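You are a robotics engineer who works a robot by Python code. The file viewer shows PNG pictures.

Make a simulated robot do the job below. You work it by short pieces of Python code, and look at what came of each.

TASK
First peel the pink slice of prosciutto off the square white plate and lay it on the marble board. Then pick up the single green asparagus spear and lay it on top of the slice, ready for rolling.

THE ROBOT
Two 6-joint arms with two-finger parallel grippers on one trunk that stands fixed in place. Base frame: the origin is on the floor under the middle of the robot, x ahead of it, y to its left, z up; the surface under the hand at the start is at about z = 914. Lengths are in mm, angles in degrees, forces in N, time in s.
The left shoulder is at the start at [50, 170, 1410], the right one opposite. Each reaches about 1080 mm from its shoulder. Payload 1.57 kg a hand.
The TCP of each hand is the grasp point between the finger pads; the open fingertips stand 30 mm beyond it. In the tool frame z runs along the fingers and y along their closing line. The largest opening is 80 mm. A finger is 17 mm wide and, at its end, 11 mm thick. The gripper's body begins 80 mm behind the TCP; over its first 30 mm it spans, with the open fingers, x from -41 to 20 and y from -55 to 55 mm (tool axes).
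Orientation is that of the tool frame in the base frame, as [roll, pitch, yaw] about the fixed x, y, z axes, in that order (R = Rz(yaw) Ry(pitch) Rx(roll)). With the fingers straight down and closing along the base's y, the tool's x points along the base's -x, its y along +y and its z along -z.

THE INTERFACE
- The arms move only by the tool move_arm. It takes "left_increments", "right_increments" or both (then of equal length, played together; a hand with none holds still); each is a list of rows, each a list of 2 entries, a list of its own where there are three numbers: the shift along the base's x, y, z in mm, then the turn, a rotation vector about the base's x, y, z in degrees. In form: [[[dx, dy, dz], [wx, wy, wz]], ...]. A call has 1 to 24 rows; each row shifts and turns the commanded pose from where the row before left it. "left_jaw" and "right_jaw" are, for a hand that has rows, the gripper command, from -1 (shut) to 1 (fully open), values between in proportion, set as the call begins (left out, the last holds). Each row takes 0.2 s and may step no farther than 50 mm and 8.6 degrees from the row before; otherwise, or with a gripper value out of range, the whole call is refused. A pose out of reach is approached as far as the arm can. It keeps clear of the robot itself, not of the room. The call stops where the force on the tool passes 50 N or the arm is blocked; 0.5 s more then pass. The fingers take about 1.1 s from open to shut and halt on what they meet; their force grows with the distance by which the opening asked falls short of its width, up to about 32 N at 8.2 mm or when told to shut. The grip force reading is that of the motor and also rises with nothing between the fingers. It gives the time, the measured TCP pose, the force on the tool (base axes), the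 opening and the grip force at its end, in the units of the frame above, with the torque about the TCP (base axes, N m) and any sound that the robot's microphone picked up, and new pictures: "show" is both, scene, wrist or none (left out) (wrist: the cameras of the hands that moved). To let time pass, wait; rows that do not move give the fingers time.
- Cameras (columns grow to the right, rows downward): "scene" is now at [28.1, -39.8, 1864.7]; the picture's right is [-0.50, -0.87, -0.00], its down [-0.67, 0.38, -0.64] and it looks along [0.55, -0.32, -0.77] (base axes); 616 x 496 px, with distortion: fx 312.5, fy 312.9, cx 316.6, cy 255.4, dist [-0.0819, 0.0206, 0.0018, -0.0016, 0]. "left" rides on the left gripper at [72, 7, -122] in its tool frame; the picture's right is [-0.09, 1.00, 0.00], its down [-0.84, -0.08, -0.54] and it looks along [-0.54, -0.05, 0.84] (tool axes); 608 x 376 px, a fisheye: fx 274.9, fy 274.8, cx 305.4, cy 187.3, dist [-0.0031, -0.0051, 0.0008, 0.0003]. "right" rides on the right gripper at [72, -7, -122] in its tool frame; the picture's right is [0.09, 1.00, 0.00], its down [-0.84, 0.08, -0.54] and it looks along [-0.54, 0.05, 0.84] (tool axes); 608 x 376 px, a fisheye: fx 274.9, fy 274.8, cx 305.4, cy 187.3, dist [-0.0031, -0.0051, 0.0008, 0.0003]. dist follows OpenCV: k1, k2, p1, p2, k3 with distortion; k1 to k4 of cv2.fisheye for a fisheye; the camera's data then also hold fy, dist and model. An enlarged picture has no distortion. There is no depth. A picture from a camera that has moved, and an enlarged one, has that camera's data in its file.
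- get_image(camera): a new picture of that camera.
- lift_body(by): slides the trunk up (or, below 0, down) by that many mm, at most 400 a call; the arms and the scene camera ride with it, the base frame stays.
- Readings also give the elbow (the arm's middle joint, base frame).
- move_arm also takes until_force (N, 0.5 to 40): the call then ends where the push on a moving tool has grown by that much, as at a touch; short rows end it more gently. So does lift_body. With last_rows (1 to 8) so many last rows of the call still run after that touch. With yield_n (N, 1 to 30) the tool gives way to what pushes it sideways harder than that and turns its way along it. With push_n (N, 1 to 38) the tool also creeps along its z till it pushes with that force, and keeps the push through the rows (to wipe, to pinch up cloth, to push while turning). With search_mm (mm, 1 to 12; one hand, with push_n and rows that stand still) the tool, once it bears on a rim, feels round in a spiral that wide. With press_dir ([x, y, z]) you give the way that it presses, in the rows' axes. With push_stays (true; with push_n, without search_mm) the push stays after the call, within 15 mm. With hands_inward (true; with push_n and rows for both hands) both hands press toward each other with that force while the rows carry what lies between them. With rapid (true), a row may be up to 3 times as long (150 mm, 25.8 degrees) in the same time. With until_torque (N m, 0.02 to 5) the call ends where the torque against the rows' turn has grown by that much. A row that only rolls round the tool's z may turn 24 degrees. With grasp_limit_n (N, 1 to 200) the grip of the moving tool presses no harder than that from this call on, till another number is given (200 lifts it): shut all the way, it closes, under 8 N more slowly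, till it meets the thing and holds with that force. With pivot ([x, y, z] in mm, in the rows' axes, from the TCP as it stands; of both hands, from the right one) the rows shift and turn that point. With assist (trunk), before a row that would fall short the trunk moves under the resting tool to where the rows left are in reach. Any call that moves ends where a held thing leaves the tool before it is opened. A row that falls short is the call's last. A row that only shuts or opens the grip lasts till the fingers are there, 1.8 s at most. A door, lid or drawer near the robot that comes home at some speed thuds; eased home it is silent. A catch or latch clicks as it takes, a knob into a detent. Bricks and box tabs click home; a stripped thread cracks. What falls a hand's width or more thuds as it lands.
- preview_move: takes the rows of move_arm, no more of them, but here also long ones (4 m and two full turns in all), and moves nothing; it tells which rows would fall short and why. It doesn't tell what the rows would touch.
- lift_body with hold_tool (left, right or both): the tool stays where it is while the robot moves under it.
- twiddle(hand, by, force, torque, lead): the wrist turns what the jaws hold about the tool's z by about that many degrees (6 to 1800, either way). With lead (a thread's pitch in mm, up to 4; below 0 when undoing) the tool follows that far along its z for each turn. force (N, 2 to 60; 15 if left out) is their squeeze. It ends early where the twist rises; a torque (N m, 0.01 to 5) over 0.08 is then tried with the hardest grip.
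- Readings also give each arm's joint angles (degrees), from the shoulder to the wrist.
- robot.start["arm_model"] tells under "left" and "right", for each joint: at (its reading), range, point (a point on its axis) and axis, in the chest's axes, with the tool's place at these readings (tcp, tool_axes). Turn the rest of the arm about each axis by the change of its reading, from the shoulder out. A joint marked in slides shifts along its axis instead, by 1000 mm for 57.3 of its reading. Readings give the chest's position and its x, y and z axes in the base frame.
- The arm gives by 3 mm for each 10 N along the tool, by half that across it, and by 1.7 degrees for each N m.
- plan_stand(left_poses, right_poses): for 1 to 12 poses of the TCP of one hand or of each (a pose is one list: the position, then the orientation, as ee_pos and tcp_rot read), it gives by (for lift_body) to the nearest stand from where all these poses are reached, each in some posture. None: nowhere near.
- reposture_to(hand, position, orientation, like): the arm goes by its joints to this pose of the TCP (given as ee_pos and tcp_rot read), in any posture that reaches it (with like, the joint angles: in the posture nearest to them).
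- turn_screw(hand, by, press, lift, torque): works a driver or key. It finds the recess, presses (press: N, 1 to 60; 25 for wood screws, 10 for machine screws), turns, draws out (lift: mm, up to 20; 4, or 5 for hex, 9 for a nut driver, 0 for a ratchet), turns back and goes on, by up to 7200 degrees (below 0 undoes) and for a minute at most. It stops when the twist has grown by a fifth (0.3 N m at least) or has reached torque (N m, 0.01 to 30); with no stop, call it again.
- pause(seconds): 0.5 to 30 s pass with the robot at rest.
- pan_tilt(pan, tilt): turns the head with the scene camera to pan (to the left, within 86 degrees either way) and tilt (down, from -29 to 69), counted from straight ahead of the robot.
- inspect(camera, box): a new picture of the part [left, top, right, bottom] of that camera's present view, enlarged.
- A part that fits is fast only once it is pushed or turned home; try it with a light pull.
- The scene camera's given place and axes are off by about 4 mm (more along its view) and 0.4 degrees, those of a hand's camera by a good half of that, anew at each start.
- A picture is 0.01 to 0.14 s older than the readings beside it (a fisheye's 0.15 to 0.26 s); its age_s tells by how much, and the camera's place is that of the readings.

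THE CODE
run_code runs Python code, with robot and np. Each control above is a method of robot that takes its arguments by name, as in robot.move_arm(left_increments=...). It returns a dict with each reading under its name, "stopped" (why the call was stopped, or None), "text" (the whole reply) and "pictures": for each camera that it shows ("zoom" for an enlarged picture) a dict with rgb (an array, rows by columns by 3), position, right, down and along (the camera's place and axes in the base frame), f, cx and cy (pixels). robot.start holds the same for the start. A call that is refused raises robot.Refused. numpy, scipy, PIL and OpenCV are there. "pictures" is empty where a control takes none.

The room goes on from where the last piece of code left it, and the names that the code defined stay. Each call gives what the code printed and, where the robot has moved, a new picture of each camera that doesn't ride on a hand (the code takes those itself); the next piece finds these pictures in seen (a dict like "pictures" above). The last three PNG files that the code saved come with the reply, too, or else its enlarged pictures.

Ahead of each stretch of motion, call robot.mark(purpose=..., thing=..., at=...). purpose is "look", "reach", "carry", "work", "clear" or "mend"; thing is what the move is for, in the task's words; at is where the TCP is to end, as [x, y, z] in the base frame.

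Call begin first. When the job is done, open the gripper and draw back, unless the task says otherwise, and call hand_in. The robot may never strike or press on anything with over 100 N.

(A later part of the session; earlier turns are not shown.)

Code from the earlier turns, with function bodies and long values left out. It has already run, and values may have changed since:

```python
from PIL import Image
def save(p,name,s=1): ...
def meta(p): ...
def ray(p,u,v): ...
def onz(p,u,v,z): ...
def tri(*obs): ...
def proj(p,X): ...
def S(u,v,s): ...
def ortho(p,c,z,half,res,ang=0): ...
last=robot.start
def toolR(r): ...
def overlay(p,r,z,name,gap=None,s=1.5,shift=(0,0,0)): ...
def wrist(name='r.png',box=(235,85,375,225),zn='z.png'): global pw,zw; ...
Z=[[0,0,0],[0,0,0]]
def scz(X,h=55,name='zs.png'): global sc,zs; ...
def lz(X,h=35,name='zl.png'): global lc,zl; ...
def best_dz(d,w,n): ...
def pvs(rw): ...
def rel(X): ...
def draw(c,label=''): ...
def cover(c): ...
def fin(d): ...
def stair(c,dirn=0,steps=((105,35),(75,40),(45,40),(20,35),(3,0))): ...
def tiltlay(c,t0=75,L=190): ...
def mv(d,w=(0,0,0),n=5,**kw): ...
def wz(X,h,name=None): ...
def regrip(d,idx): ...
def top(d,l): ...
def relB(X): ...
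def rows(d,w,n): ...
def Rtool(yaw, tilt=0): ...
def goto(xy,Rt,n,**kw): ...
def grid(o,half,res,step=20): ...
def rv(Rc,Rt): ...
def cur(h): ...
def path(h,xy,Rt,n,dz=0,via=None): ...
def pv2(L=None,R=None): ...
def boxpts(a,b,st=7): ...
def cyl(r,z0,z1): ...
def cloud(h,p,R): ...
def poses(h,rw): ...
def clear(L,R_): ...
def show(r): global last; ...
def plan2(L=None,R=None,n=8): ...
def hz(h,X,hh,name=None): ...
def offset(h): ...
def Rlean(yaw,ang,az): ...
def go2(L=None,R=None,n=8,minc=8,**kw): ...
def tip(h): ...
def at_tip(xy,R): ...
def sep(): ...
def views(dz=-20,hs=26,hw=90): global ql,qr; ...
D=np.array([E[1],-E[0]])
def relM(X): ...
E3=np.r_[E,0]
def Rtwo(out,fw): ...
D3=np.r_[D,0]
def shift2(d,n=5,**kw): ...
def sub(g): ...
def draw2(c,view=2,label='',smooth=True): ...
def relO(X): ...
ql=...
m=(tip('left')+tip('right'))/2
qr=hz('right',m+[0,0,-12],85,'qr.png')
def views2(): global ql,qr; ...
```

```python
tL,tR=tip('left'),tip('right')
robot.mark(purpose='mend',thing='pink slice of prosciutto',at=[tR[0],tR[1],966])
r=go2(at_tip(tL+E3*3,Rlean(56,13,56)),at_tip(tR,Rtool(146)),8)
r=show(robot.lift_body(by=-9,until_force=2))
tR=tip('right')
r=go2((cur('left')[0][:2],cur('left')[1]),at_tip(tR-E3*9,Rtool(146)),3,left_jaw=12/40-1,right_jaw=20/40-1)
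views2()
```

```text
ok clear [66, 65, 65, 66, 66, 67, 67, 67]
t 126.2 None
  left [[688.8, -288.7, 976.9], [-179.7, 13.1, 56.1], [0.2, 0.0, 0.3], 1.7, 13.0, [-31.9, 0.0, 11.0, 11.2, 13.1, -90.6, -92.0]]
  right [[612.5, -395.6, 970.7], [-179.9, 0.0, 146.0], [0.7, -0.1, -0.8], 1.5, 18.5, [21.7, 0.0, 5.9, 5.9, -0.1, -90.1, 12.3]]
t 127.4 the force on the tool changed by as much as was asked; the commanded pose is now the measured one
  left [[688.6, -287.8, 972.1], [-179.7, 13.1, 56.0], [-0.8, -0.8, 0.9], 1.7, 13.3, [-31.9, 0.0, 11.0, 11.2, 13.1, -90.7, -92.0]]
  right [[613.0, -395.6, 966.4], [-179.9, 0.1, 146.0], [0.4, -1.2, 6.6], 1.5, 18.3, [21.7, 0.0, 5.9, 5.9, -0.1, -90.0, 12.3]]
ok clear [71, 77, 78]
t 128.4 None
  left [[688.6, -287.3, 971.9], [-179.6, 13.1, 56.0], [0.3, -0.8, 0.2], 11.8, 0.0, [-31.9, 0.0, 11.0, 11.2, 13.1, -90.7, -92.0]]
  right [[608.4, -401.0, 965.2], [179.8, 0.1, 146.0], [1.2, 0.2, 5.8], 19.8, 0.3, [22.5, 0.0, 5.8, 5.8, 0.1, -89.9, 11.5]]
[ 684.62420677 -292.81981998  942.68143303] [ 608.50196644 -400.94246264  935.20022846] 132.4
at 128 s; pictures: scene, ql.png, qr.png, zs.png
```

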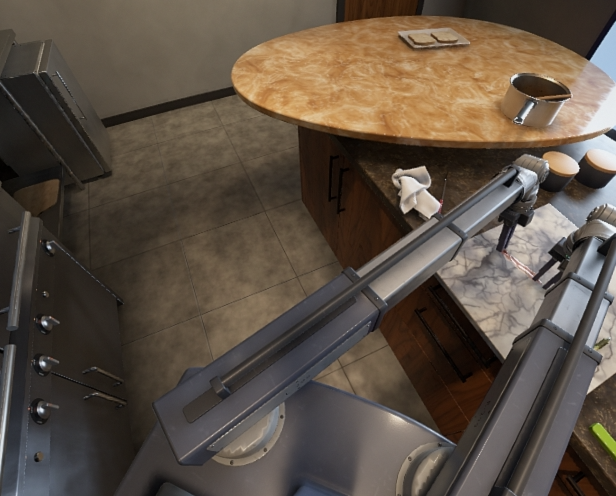

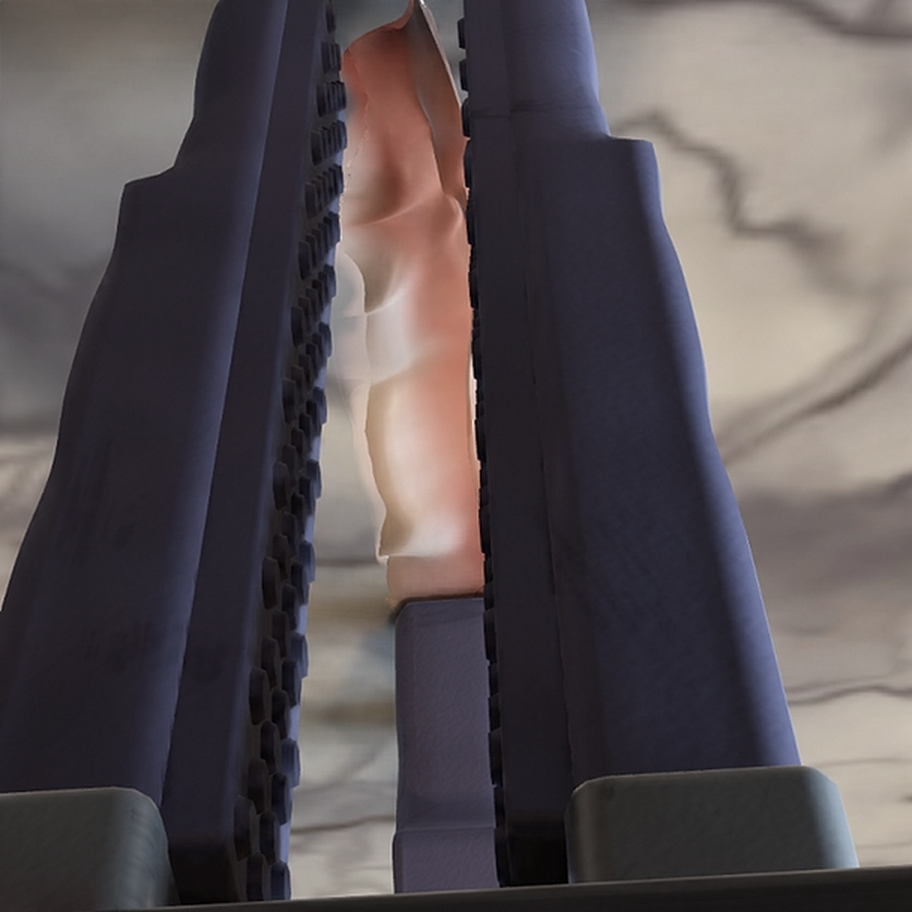

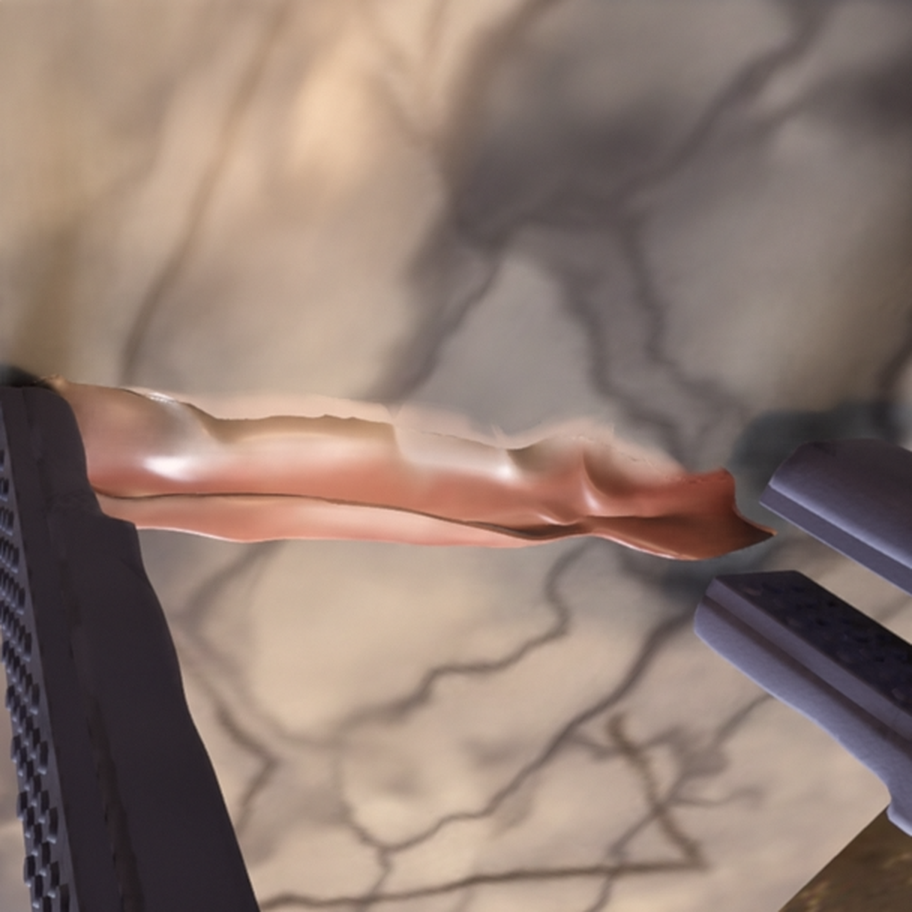

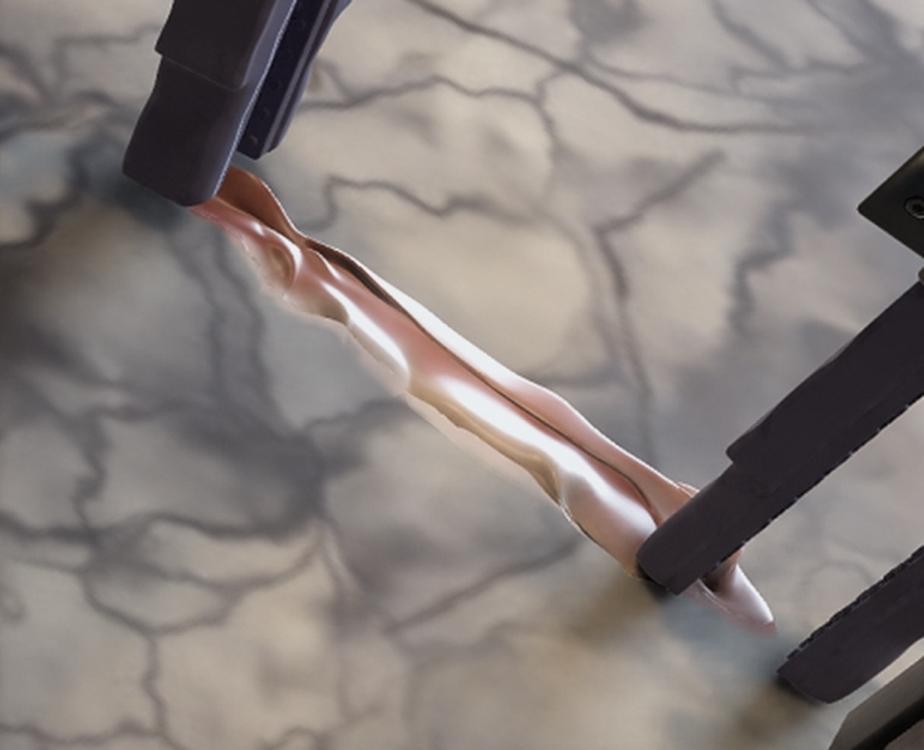

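```python
robot.mark(purpose='mend',thing='pink slice of prosciutto',at=[645,-350,966])
r=show(robot.lift_body(by=22))
C=np.array([645,-350,936.])
def maps(half=90,res=.25,z=937,hl=80,hr=100,hs=32):
    global ql,qr
    ql=hz('left',C,hl,'ql.png'); qr=hz('right',C,hr,'qr.png'); scz(C,h=hs)
    n=int(2*half/res); a=int(n*.2); 
    ims=[grid(ortho(q,C,z,half,res,-34),half,res,10) for q in (ql,qr,zs)]
    Image.fromarray(np.vstack([np.vstack([o[:16],o[a:-a]]) for o in ims])).save('o.png')
maps()
```

```text
t 129.4 None
  left [[689.9, -288.7, 993.4], [-179.6, 13.1, 56.0], [0.1, -0.7, 0.2], 11.8, 0.0, [-32.0, 0.0, 11.0, 11.2, 13.1, -90.7, -92.0]]
  right [[609.2, -403.8, 987.8], [179.9, -0.1, 145.9], [-0.6, 0.5, 0.2], 19.7, 0.1, [22.5, 0.0, 5.9, 5.9, -0.1, -90.0, 11.5]]
at 129 s; pictures: scene, qr.png, zs.png, o.png
```

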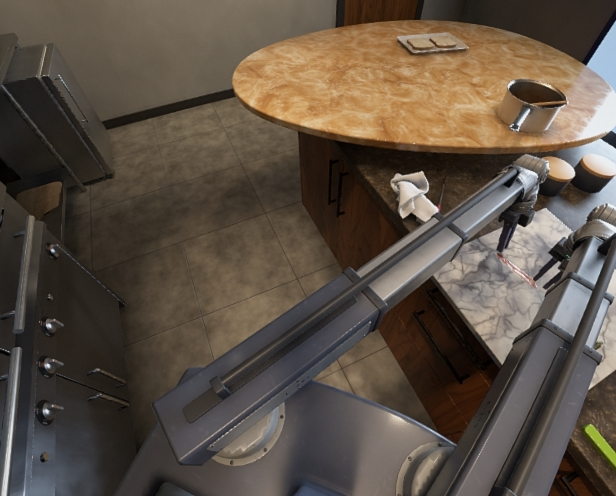

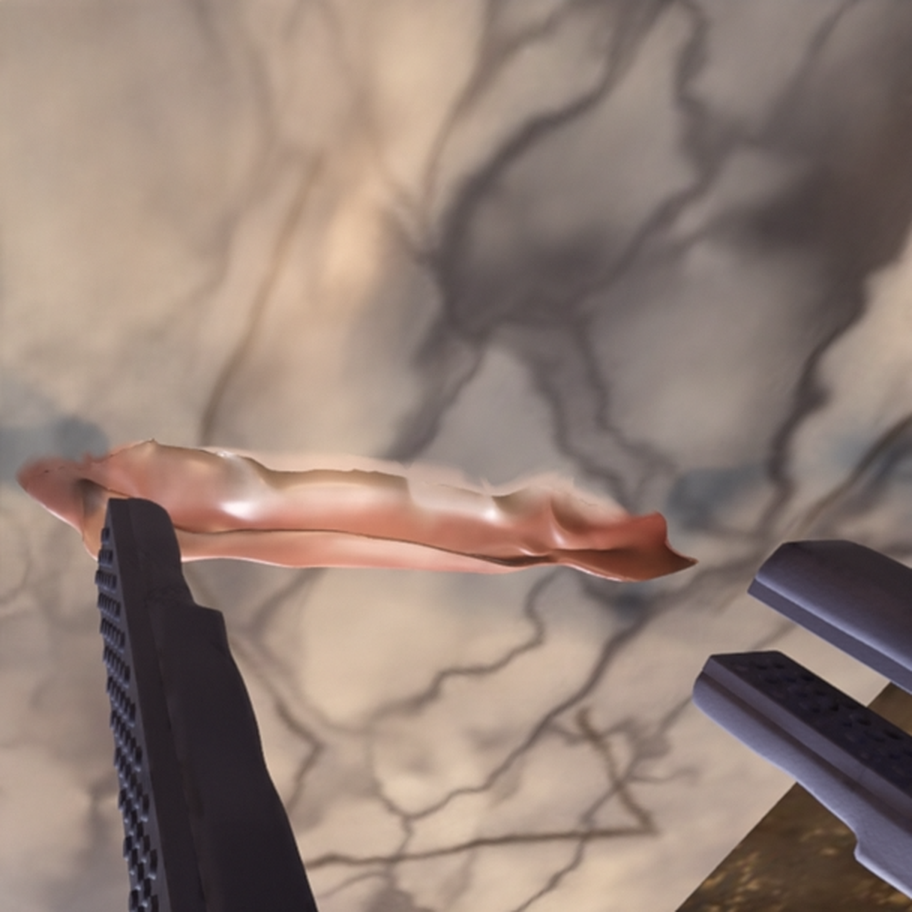

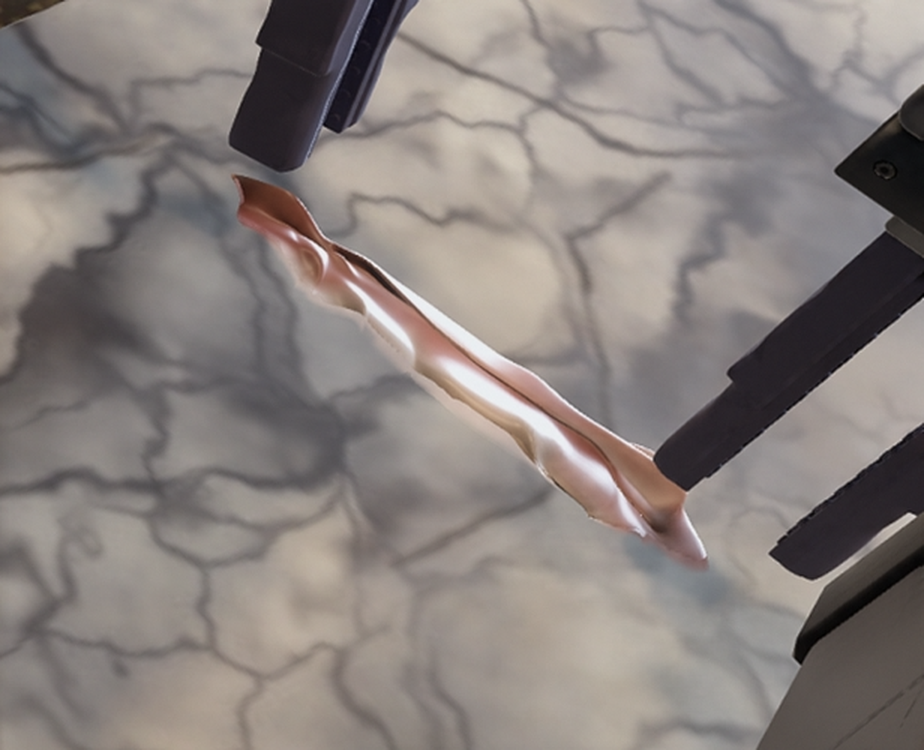

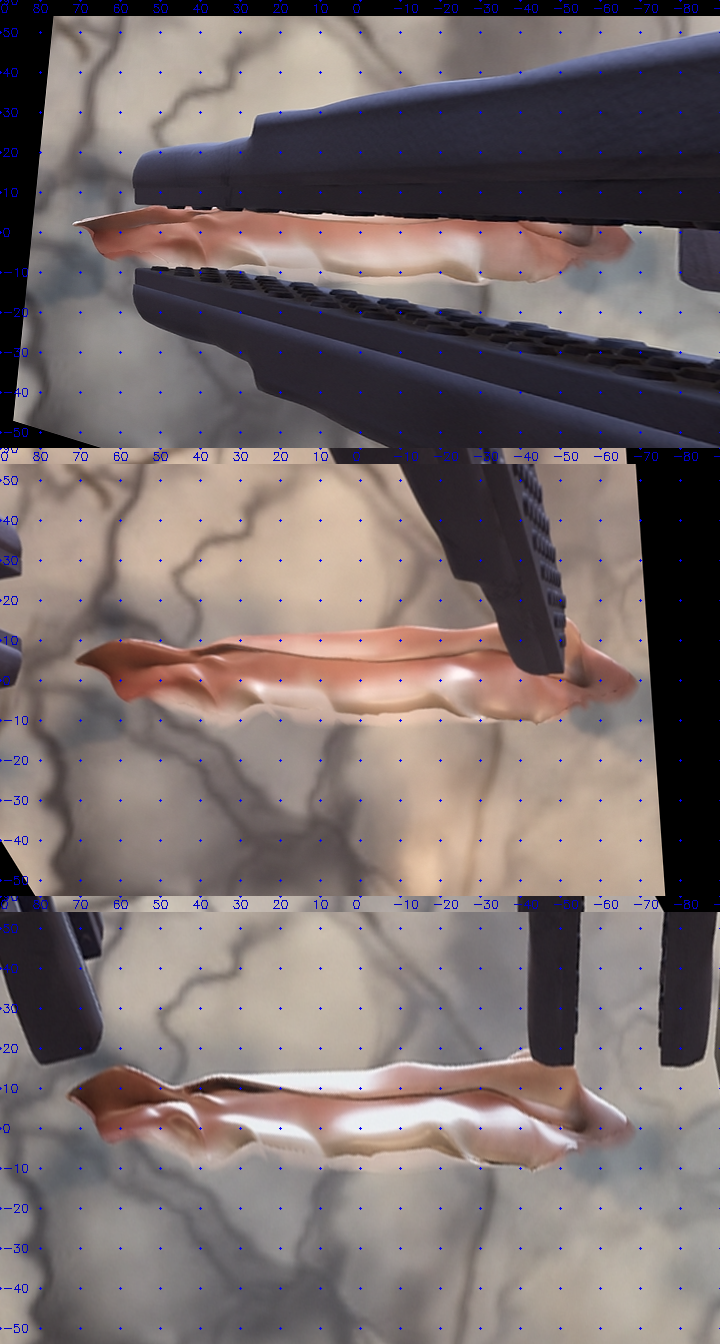

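```python
def PT(e,d): return C+E3*e+D3*d
T=PT(-5,-2.5)
robot.mark(purpose='mend',thing='pink slice of prosciutto',at=[T[0],T[1],966])
r=go2((T,Rtool(56)),at_tip(PT(-100,5),Rtool(146,-20)),7,left_jaw=3/40-1)
r=show(robot.lift_body(by=-26,until_force=3))
print(last['left_ft_torque'])
qr=hz('right',C,80,'qr0.png'); scz(C,h=28)
```

```text
ok clear [77, 74, 68, 63, 58, 55, 54]
t 131.2 None
  left [[640.2, -351.9, 988.0], [179.8, 0.2, 56.0], [0.5, -1.0, -0.3], 1.8, 0.0, [-41.4, 0.0, 11.0, 11.1, 0.1, -89.7, -82.6]]
  right [[587.2, -441.6, 1001.1], [160.4, 0.1, 146.0], [-0.7, -1.0, 0.1], 19.7, 0.0, [34.0, 0.0, 5.6, 5.6, 19.7, -89.9, 0.0]]
t 133.4 the force on the tool changed by as much as was asked; the commanded pose is now the measured one
  left [[639.4, -351.8, 965.9], [179.6, 0.1, 56.0], [-0.1, 0.5, 9.6], 2.5, 0.3, [-41.4, 0.0, 10.9, 11.1, 0.1, -89.4, -82.6]]
  right [[586.3, -442.9, 978.4], [160.2, 0.0, 146.1], [-0.2, -0.1, -0.1], 19.7, 0.0, [34.1, 0.0, 5.6, 5.6, 19.9, -90.0, -0.1]]
[-0.05, -0.06, 0.01]
at 133 s; pictures: scene, qr0.png, zs.png
```

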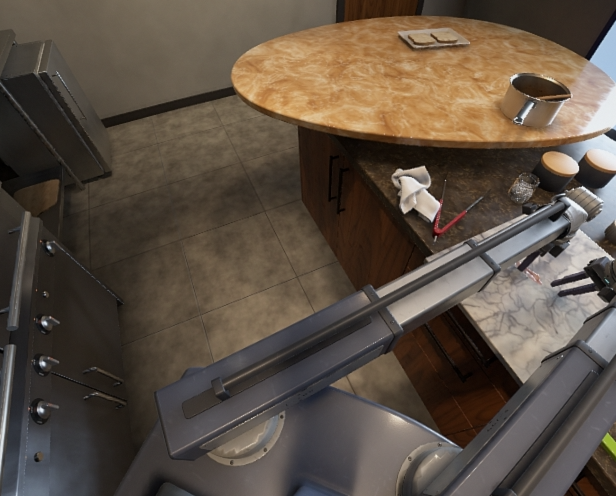

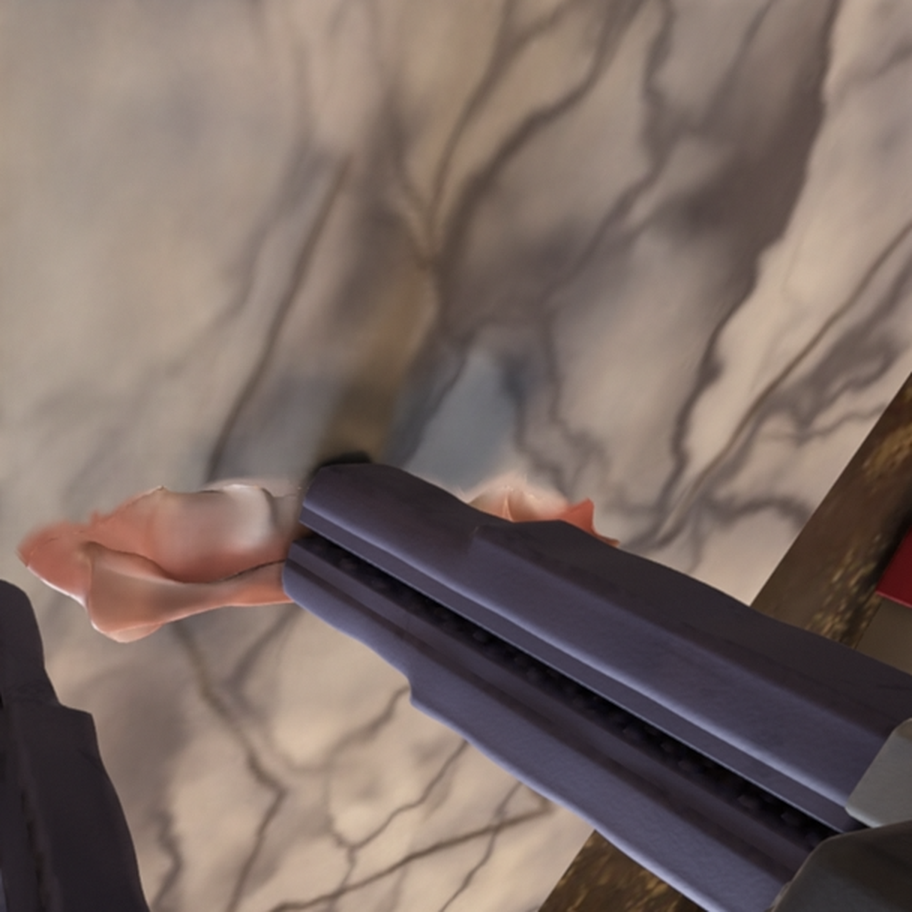

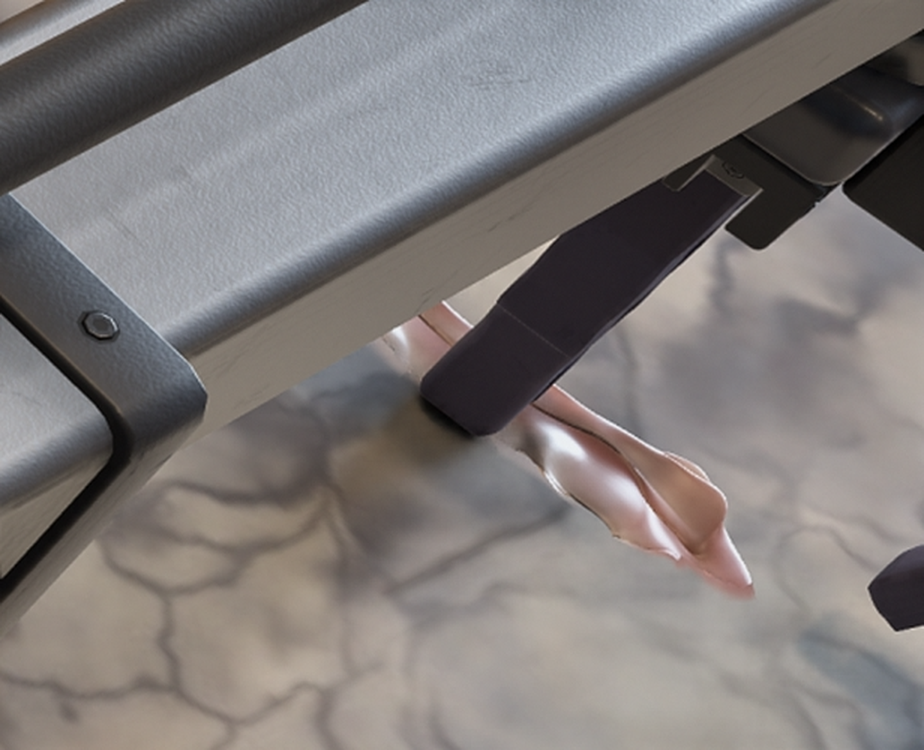

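```python
r=show(robot.move_arm(left_increments=[Z],left_jaw=19/40-1))
print(last['left_ft_torque'])
ql=hz('left',C,90,'ql.png'); qr=hz('right',C,80,'qr.png'); scz(C,h=28)
```

```text
t 135.1 None
  left [[639.1, -351.9, 966.0], [179.5, 0.0, 56.0], [-0.4, 0.7, 3.3], 19.0, 0.1, [-41.4, 0.0, 10.9, 11.1, 0.0, -89.3, -82.6]]
  right [[586.3, -442.9, 978.4], [160.2, 0.0, 146.1], [0.4, 0.5, 0.0], 19.7, 0.2, [34.1, 0.0, 5.6, 5.6, 19.8, -90.0, -0.1]]
[0.0, -0.01, 0.01]
at 135 s; pictures: scene, ql.png, qr.png, zs.png
```

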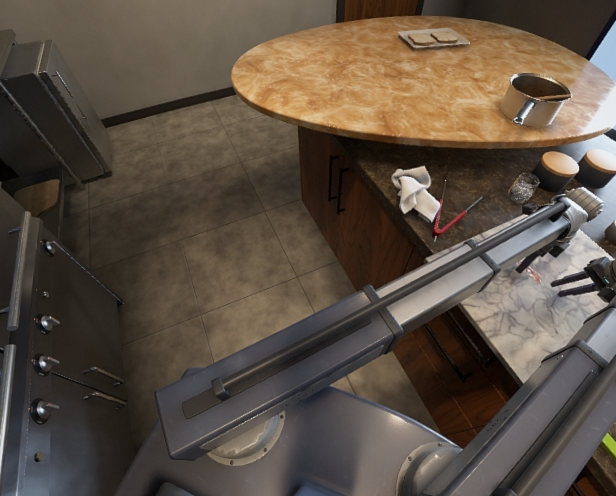

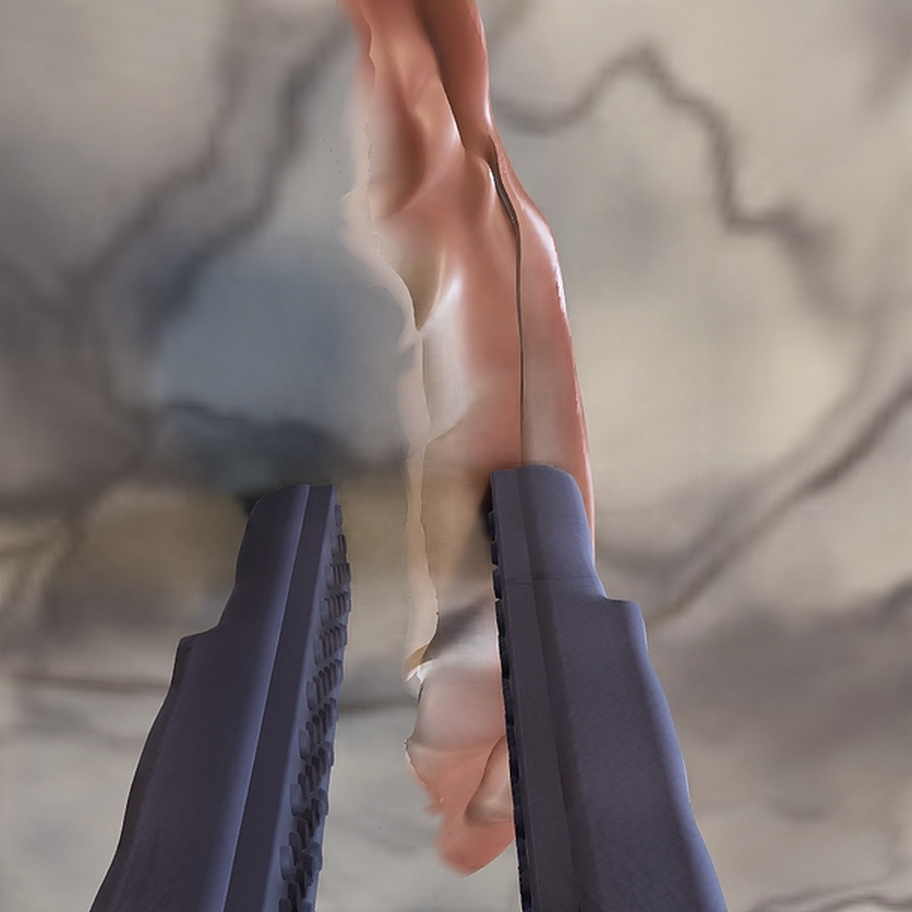

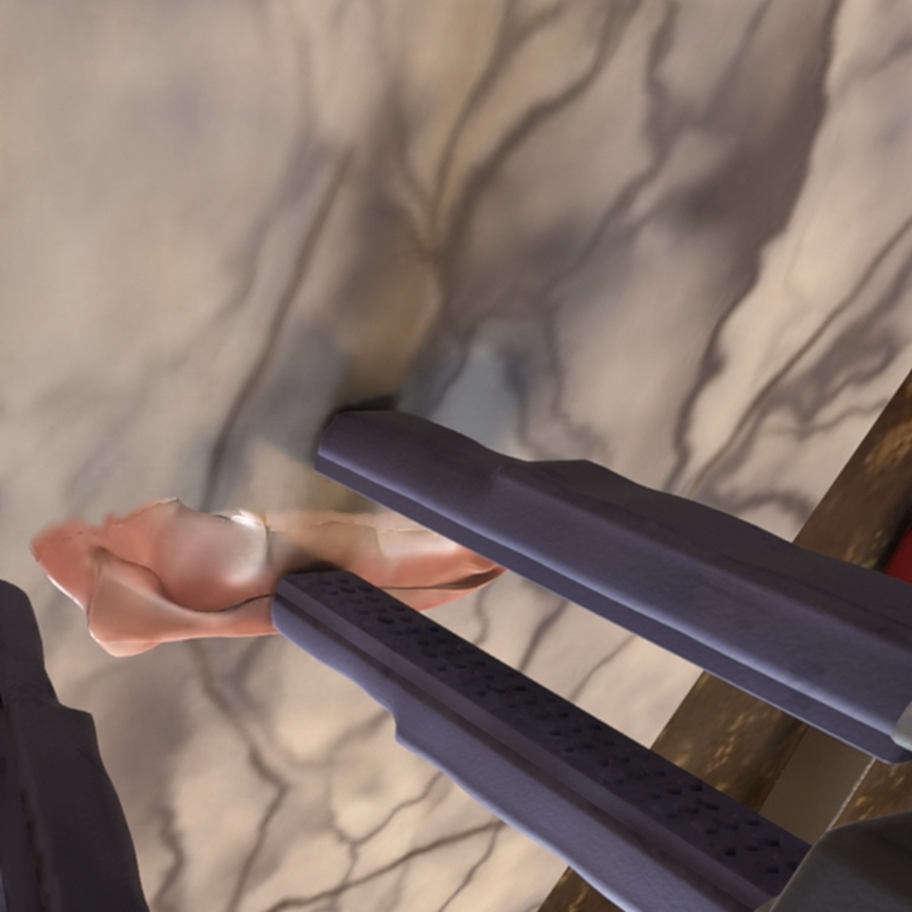

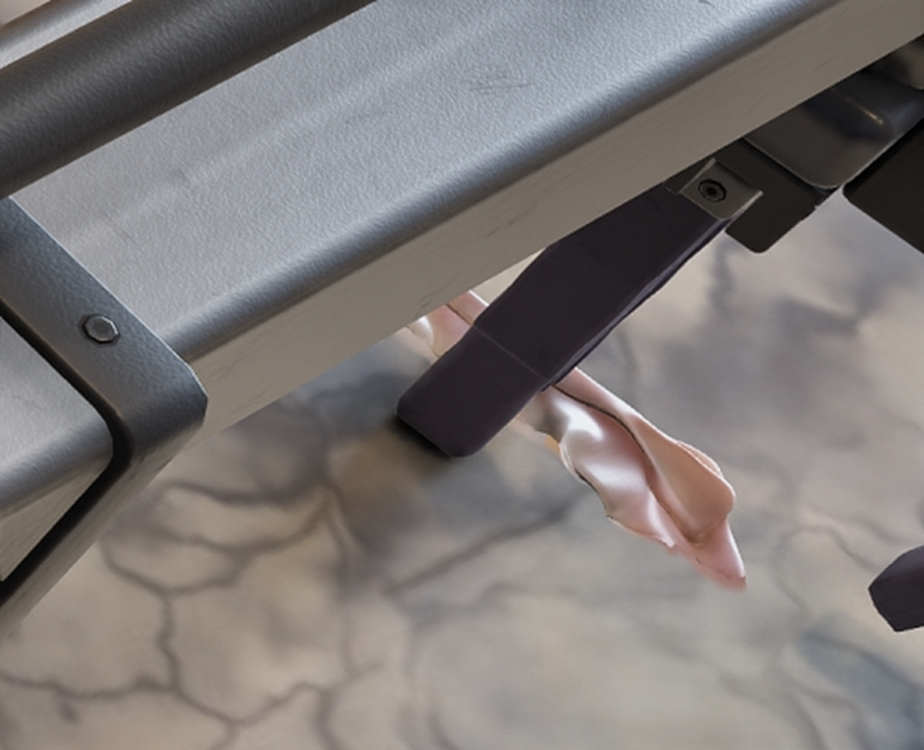

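```python
def ft(h,n=8):
    a=[]
    for _ in range(n):
        q=robot.get_image(camera=h)
        if h+'_wrist_force' not in q: print(list(q)); return
        a.append(q[h+'_wrist_force']+q[h+'_ft_torque'])
    a=np.array(a); return a.mean(0).round(3),a.std(0).round(3)
print(ft('left'))
r=robot.pause(seconds=1.0); print(r['text'])
```

```text
['stopped', 'text', 'taken', 'pictures']
None
time_s: 136.1
left_ee_pos: [639.1, -351.9, 966.1]
left_tcp_rot: [179.5, 0.0, 56.0]
left_wrist_force: [-0.7, 0.7, 3.0]
left_mean force: [-0.23, 0.51, 2.89]
left_ft_torque: [-0.05, -0.05, -0.01]
left_finger_gap: 19.0
left_finger_force: 0.1
left_joint angles: [-41.4, 0.0, 10.9, 11.1, 0.0, -89.3, -82.6]
left_elbow: [561.0, -285.1, 1188.5]
right_ee_pos: [586.3, -442.9, 978.4]
right_tcp_rot: [160.2, 0.0, 146.1]
right_wrist_force: [0.0, -0.1, 0.2]
right_mean force: [0.08, -0.21, 0.31]
right_ft_torque: [0.0, 0.02, 0.0]
right_finger_gap: 19.7
right_finger_force: 0.1
right_joint angles: [34.1, 0.0, 5.6, 5.6, 19.8, -90.0, -0.1]
right_elbow: [459.6, -445.8, 1187.4]
trunk travel left (down, up): [-692.0, 278.0]
chest position: [0.8, 0.6, 1186.2]
chest axes: [[1.0, 0.0, -0.0002], [0.0, 1.0, 0.001], [0.0002, -0.001, 1.0]]
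head pan, tilt: [19.9, 55.0]
at 136 s; pictures: scene
```

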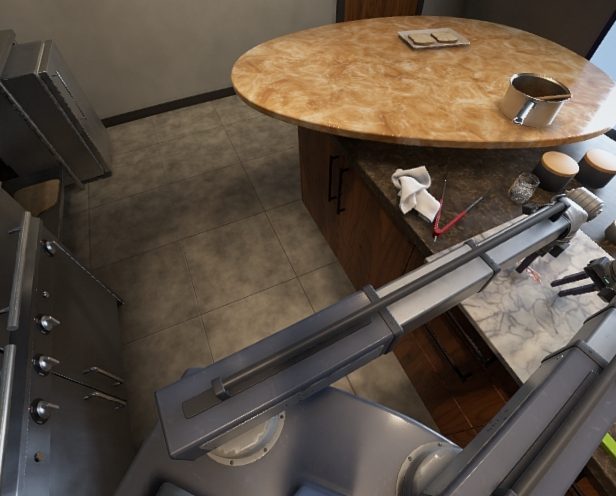

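```python
T=PT(-44,6)
robot.mark(purpose='mend',thing='pink slice of prosciutto',at=[T[0],T[1],966])
r=show(robot.lift_body(by=24))
r=go2((T,Rtool(56)),at_tip(PT(-125,30),Rtool(146,-20)),6,left_jaw=34/40-1)
ql=hz('left',PT(-30,5),75,'ql.png'); qr=hz('right',PT(-40,5),50,'qr.png')
ims=[grid(ortho(q,C,937,90,.2,-34),90,.2,10) for q in (ql,qr)]
Image.fromarray(np.vstack([np.vstack([o[:16],o[230:-270]]) for o in ims])).save('o.png')
```

```text
t 137.0 None
  left [[641.6, -351.4, 990.1], [179.6, 0.0, 56.0], [-0.2, -1.0, 0.1], 18.9, 0.1, [-41.5, 0.0, 10.9, 11.1, 0.0, -89.4, -82.6]]
  right [[585.8, -442.9, 1002.5], [160.3, 0.0, 146.1], [-0.1, -0.8, -0.2], 19.7, 0.0, [34.0, 0.0, 5.6, 5.6, 19.8, -90.0, -0.1]]
ok clear [54, 52, 47, 43, 41, 40]
t 138.6 None
  left [[623.9, -390.8, 989.6], [179.6, 0.0, 56.0], [0.1, 0.0, -0.2], 33.9, 0.2, [-44.3, 0.0, 11.3, 11.5, -0.1, -89.5, -79.7]]
  right [[594.5, -477.6, 1002.0], [159.9, 0.0, 146.2], [-0.1, 0.0, 0.1], 19.7, 0.2, [36.3, 0.0, 6.4, 6.4, 20.0, -90.8, -2.2]]
at 139 s; pictures: scene, ql.png, qr.png, o.png
```

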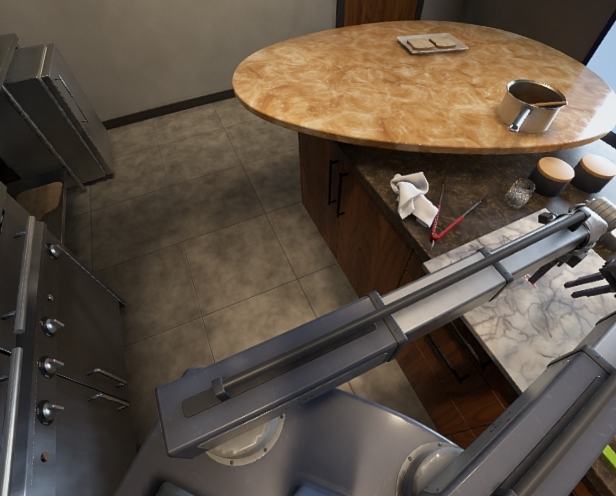

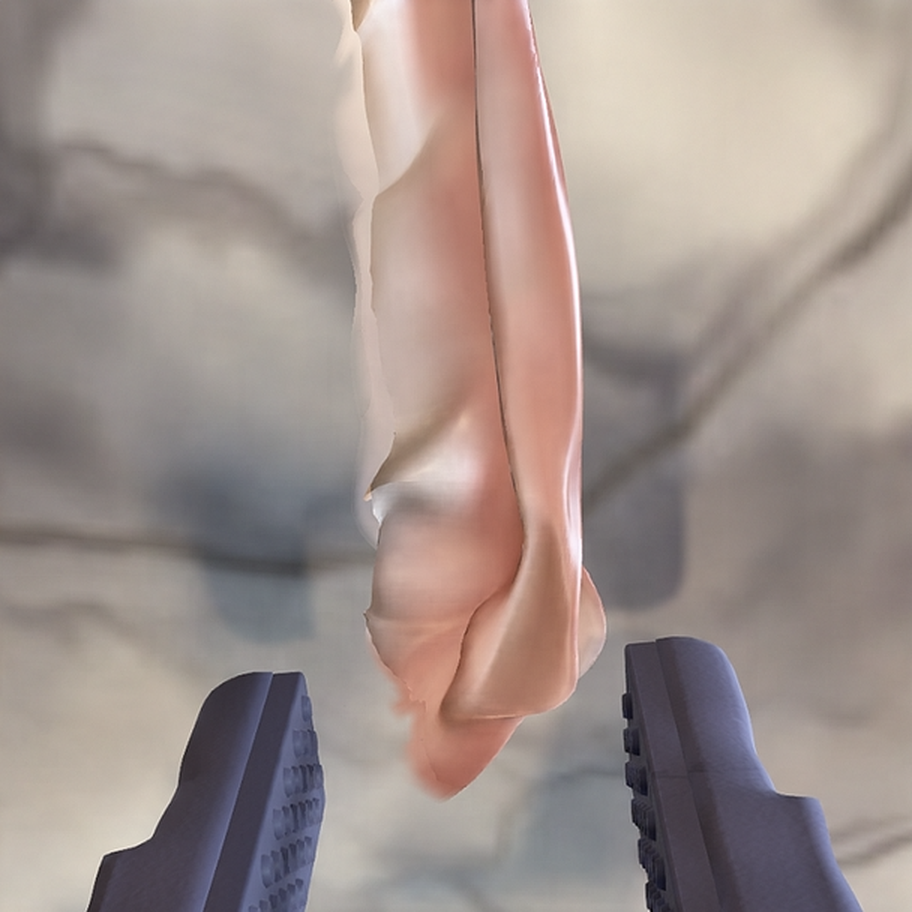

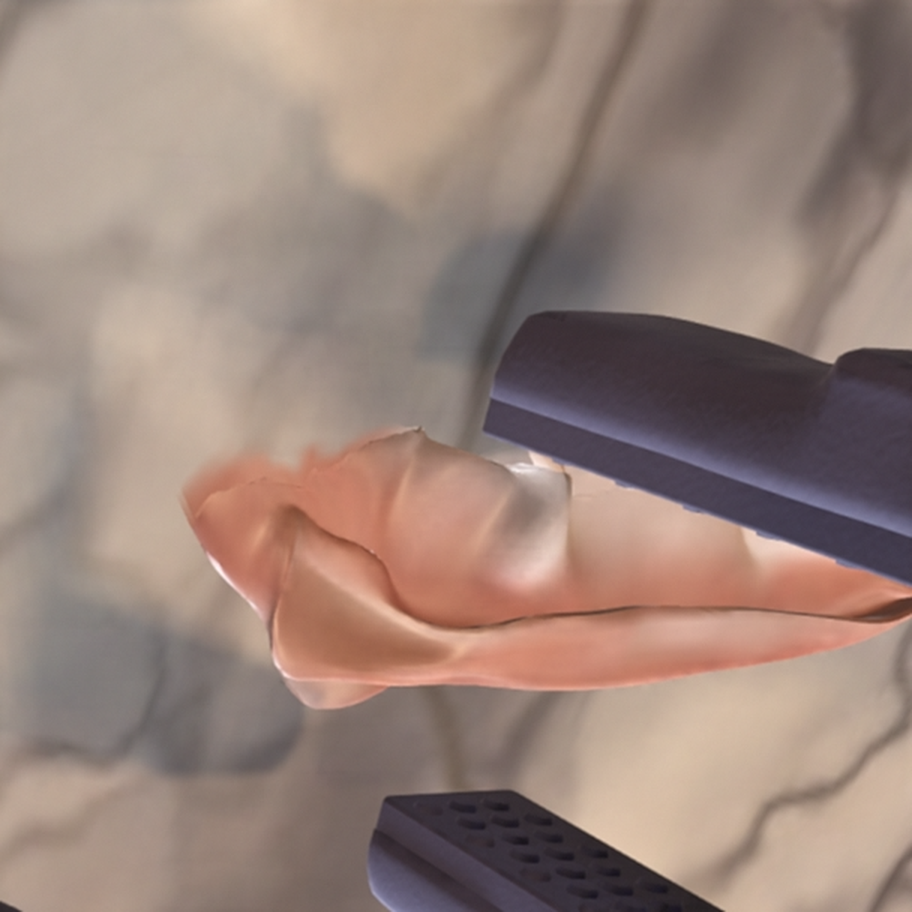

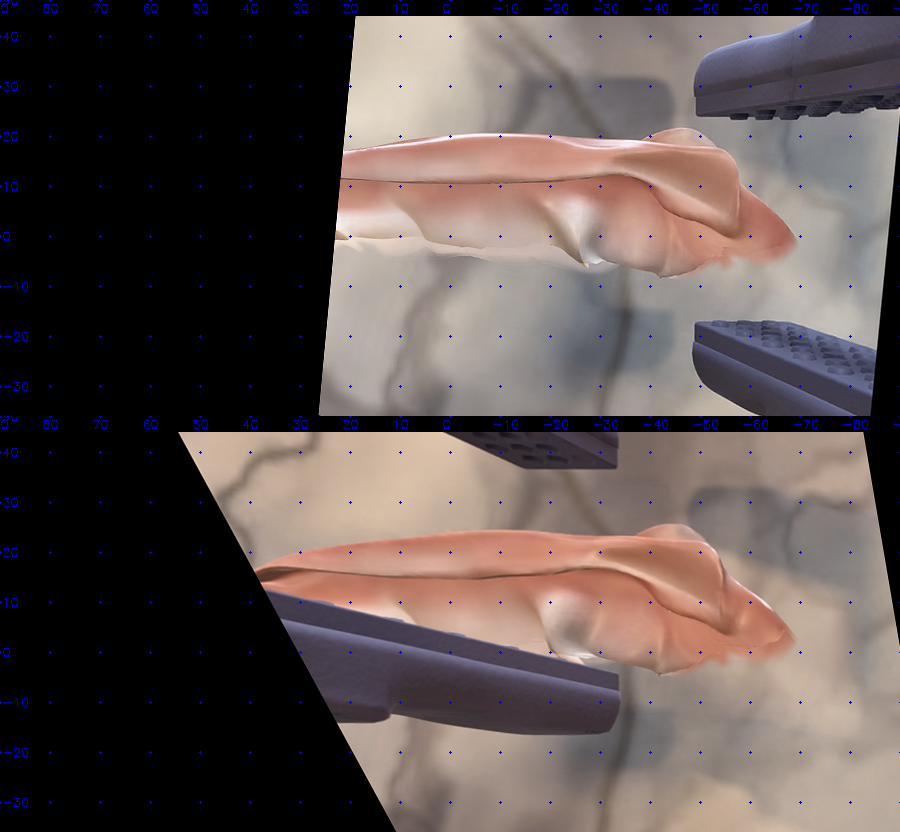

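```python
pl=robot.get_image(camera='left')['pictures']['left']
pr=robot.get_image(camera='right')['pictures']['right']
ps=robot.get_image(camera='scene')['pictures']['scene']
Image.fromarray(pl['rgb']).resize((1216,752)).save('l.png')
Image.fromarray(pr['rgb']).resize((1216,752)).save('r.png')
Image.fromarray(ps['rgb']).resize((1232,992)).save('s.png')
```

```text
at 139 s; pictures: l.png, r.png, s.png
```

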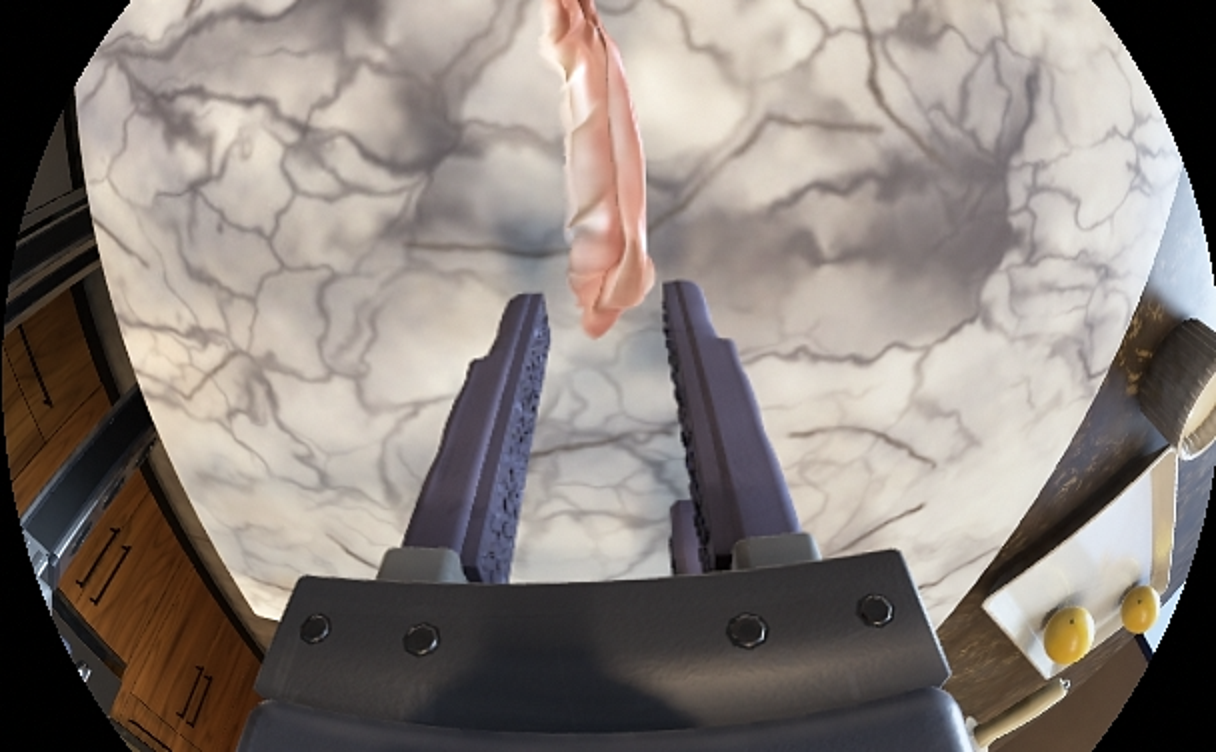

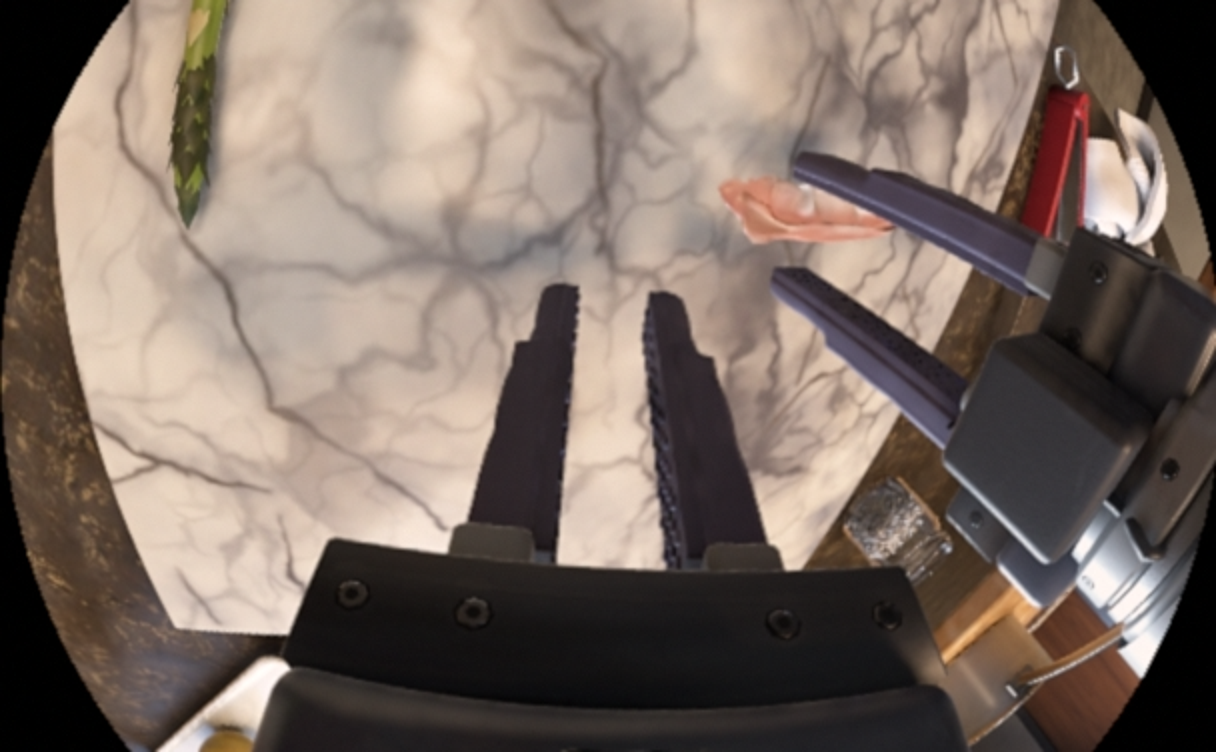

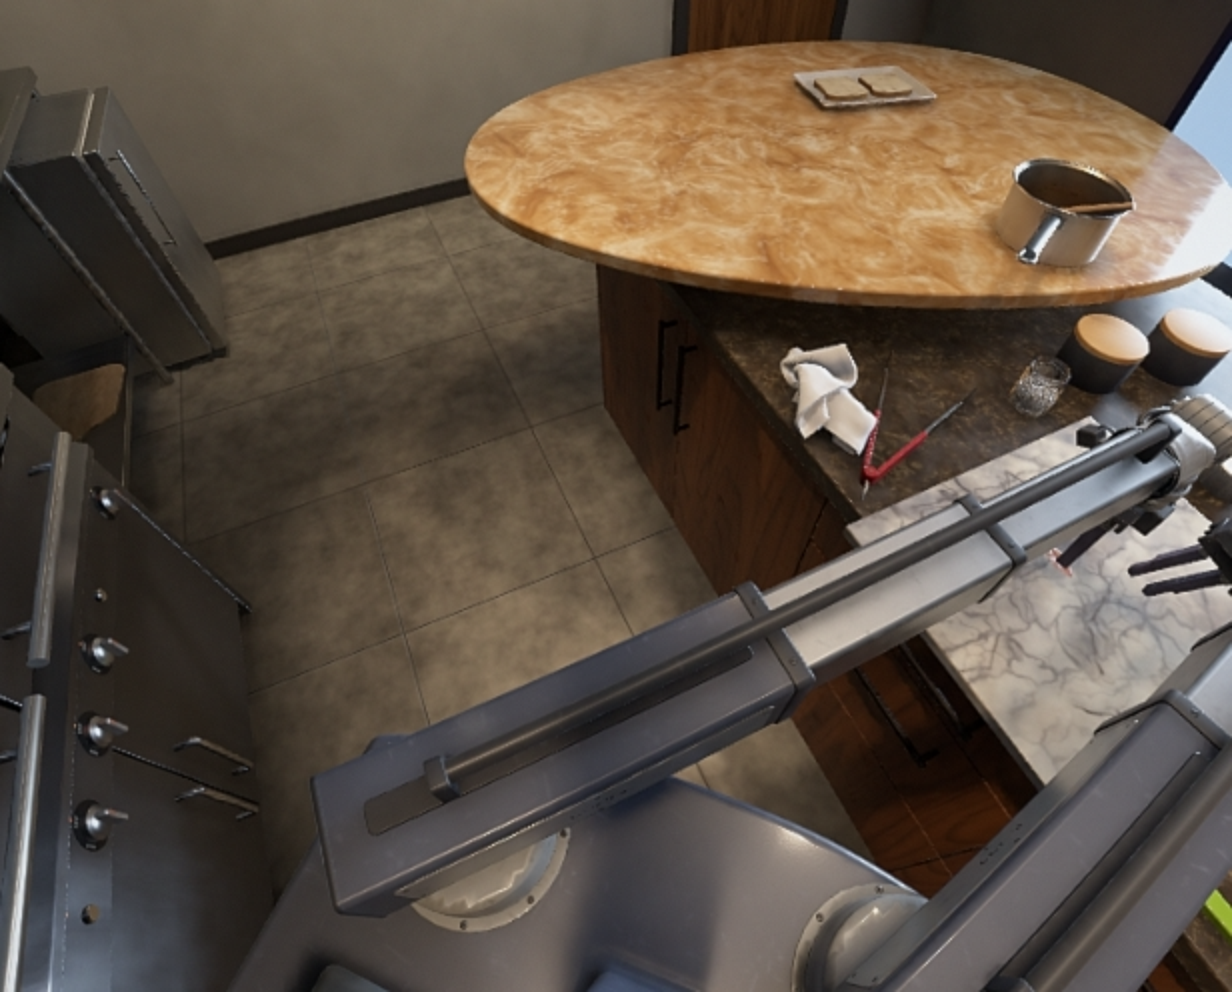

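```python
a=hz('left',PT(-42,8),32,'a.png')
b=hz('right',PT(-42,8),32,'b.png')
c=hz('left',PT(10,8),60,'c.png')
```

```text
at 139 s; pictures: a.png, b.png, c.png
```

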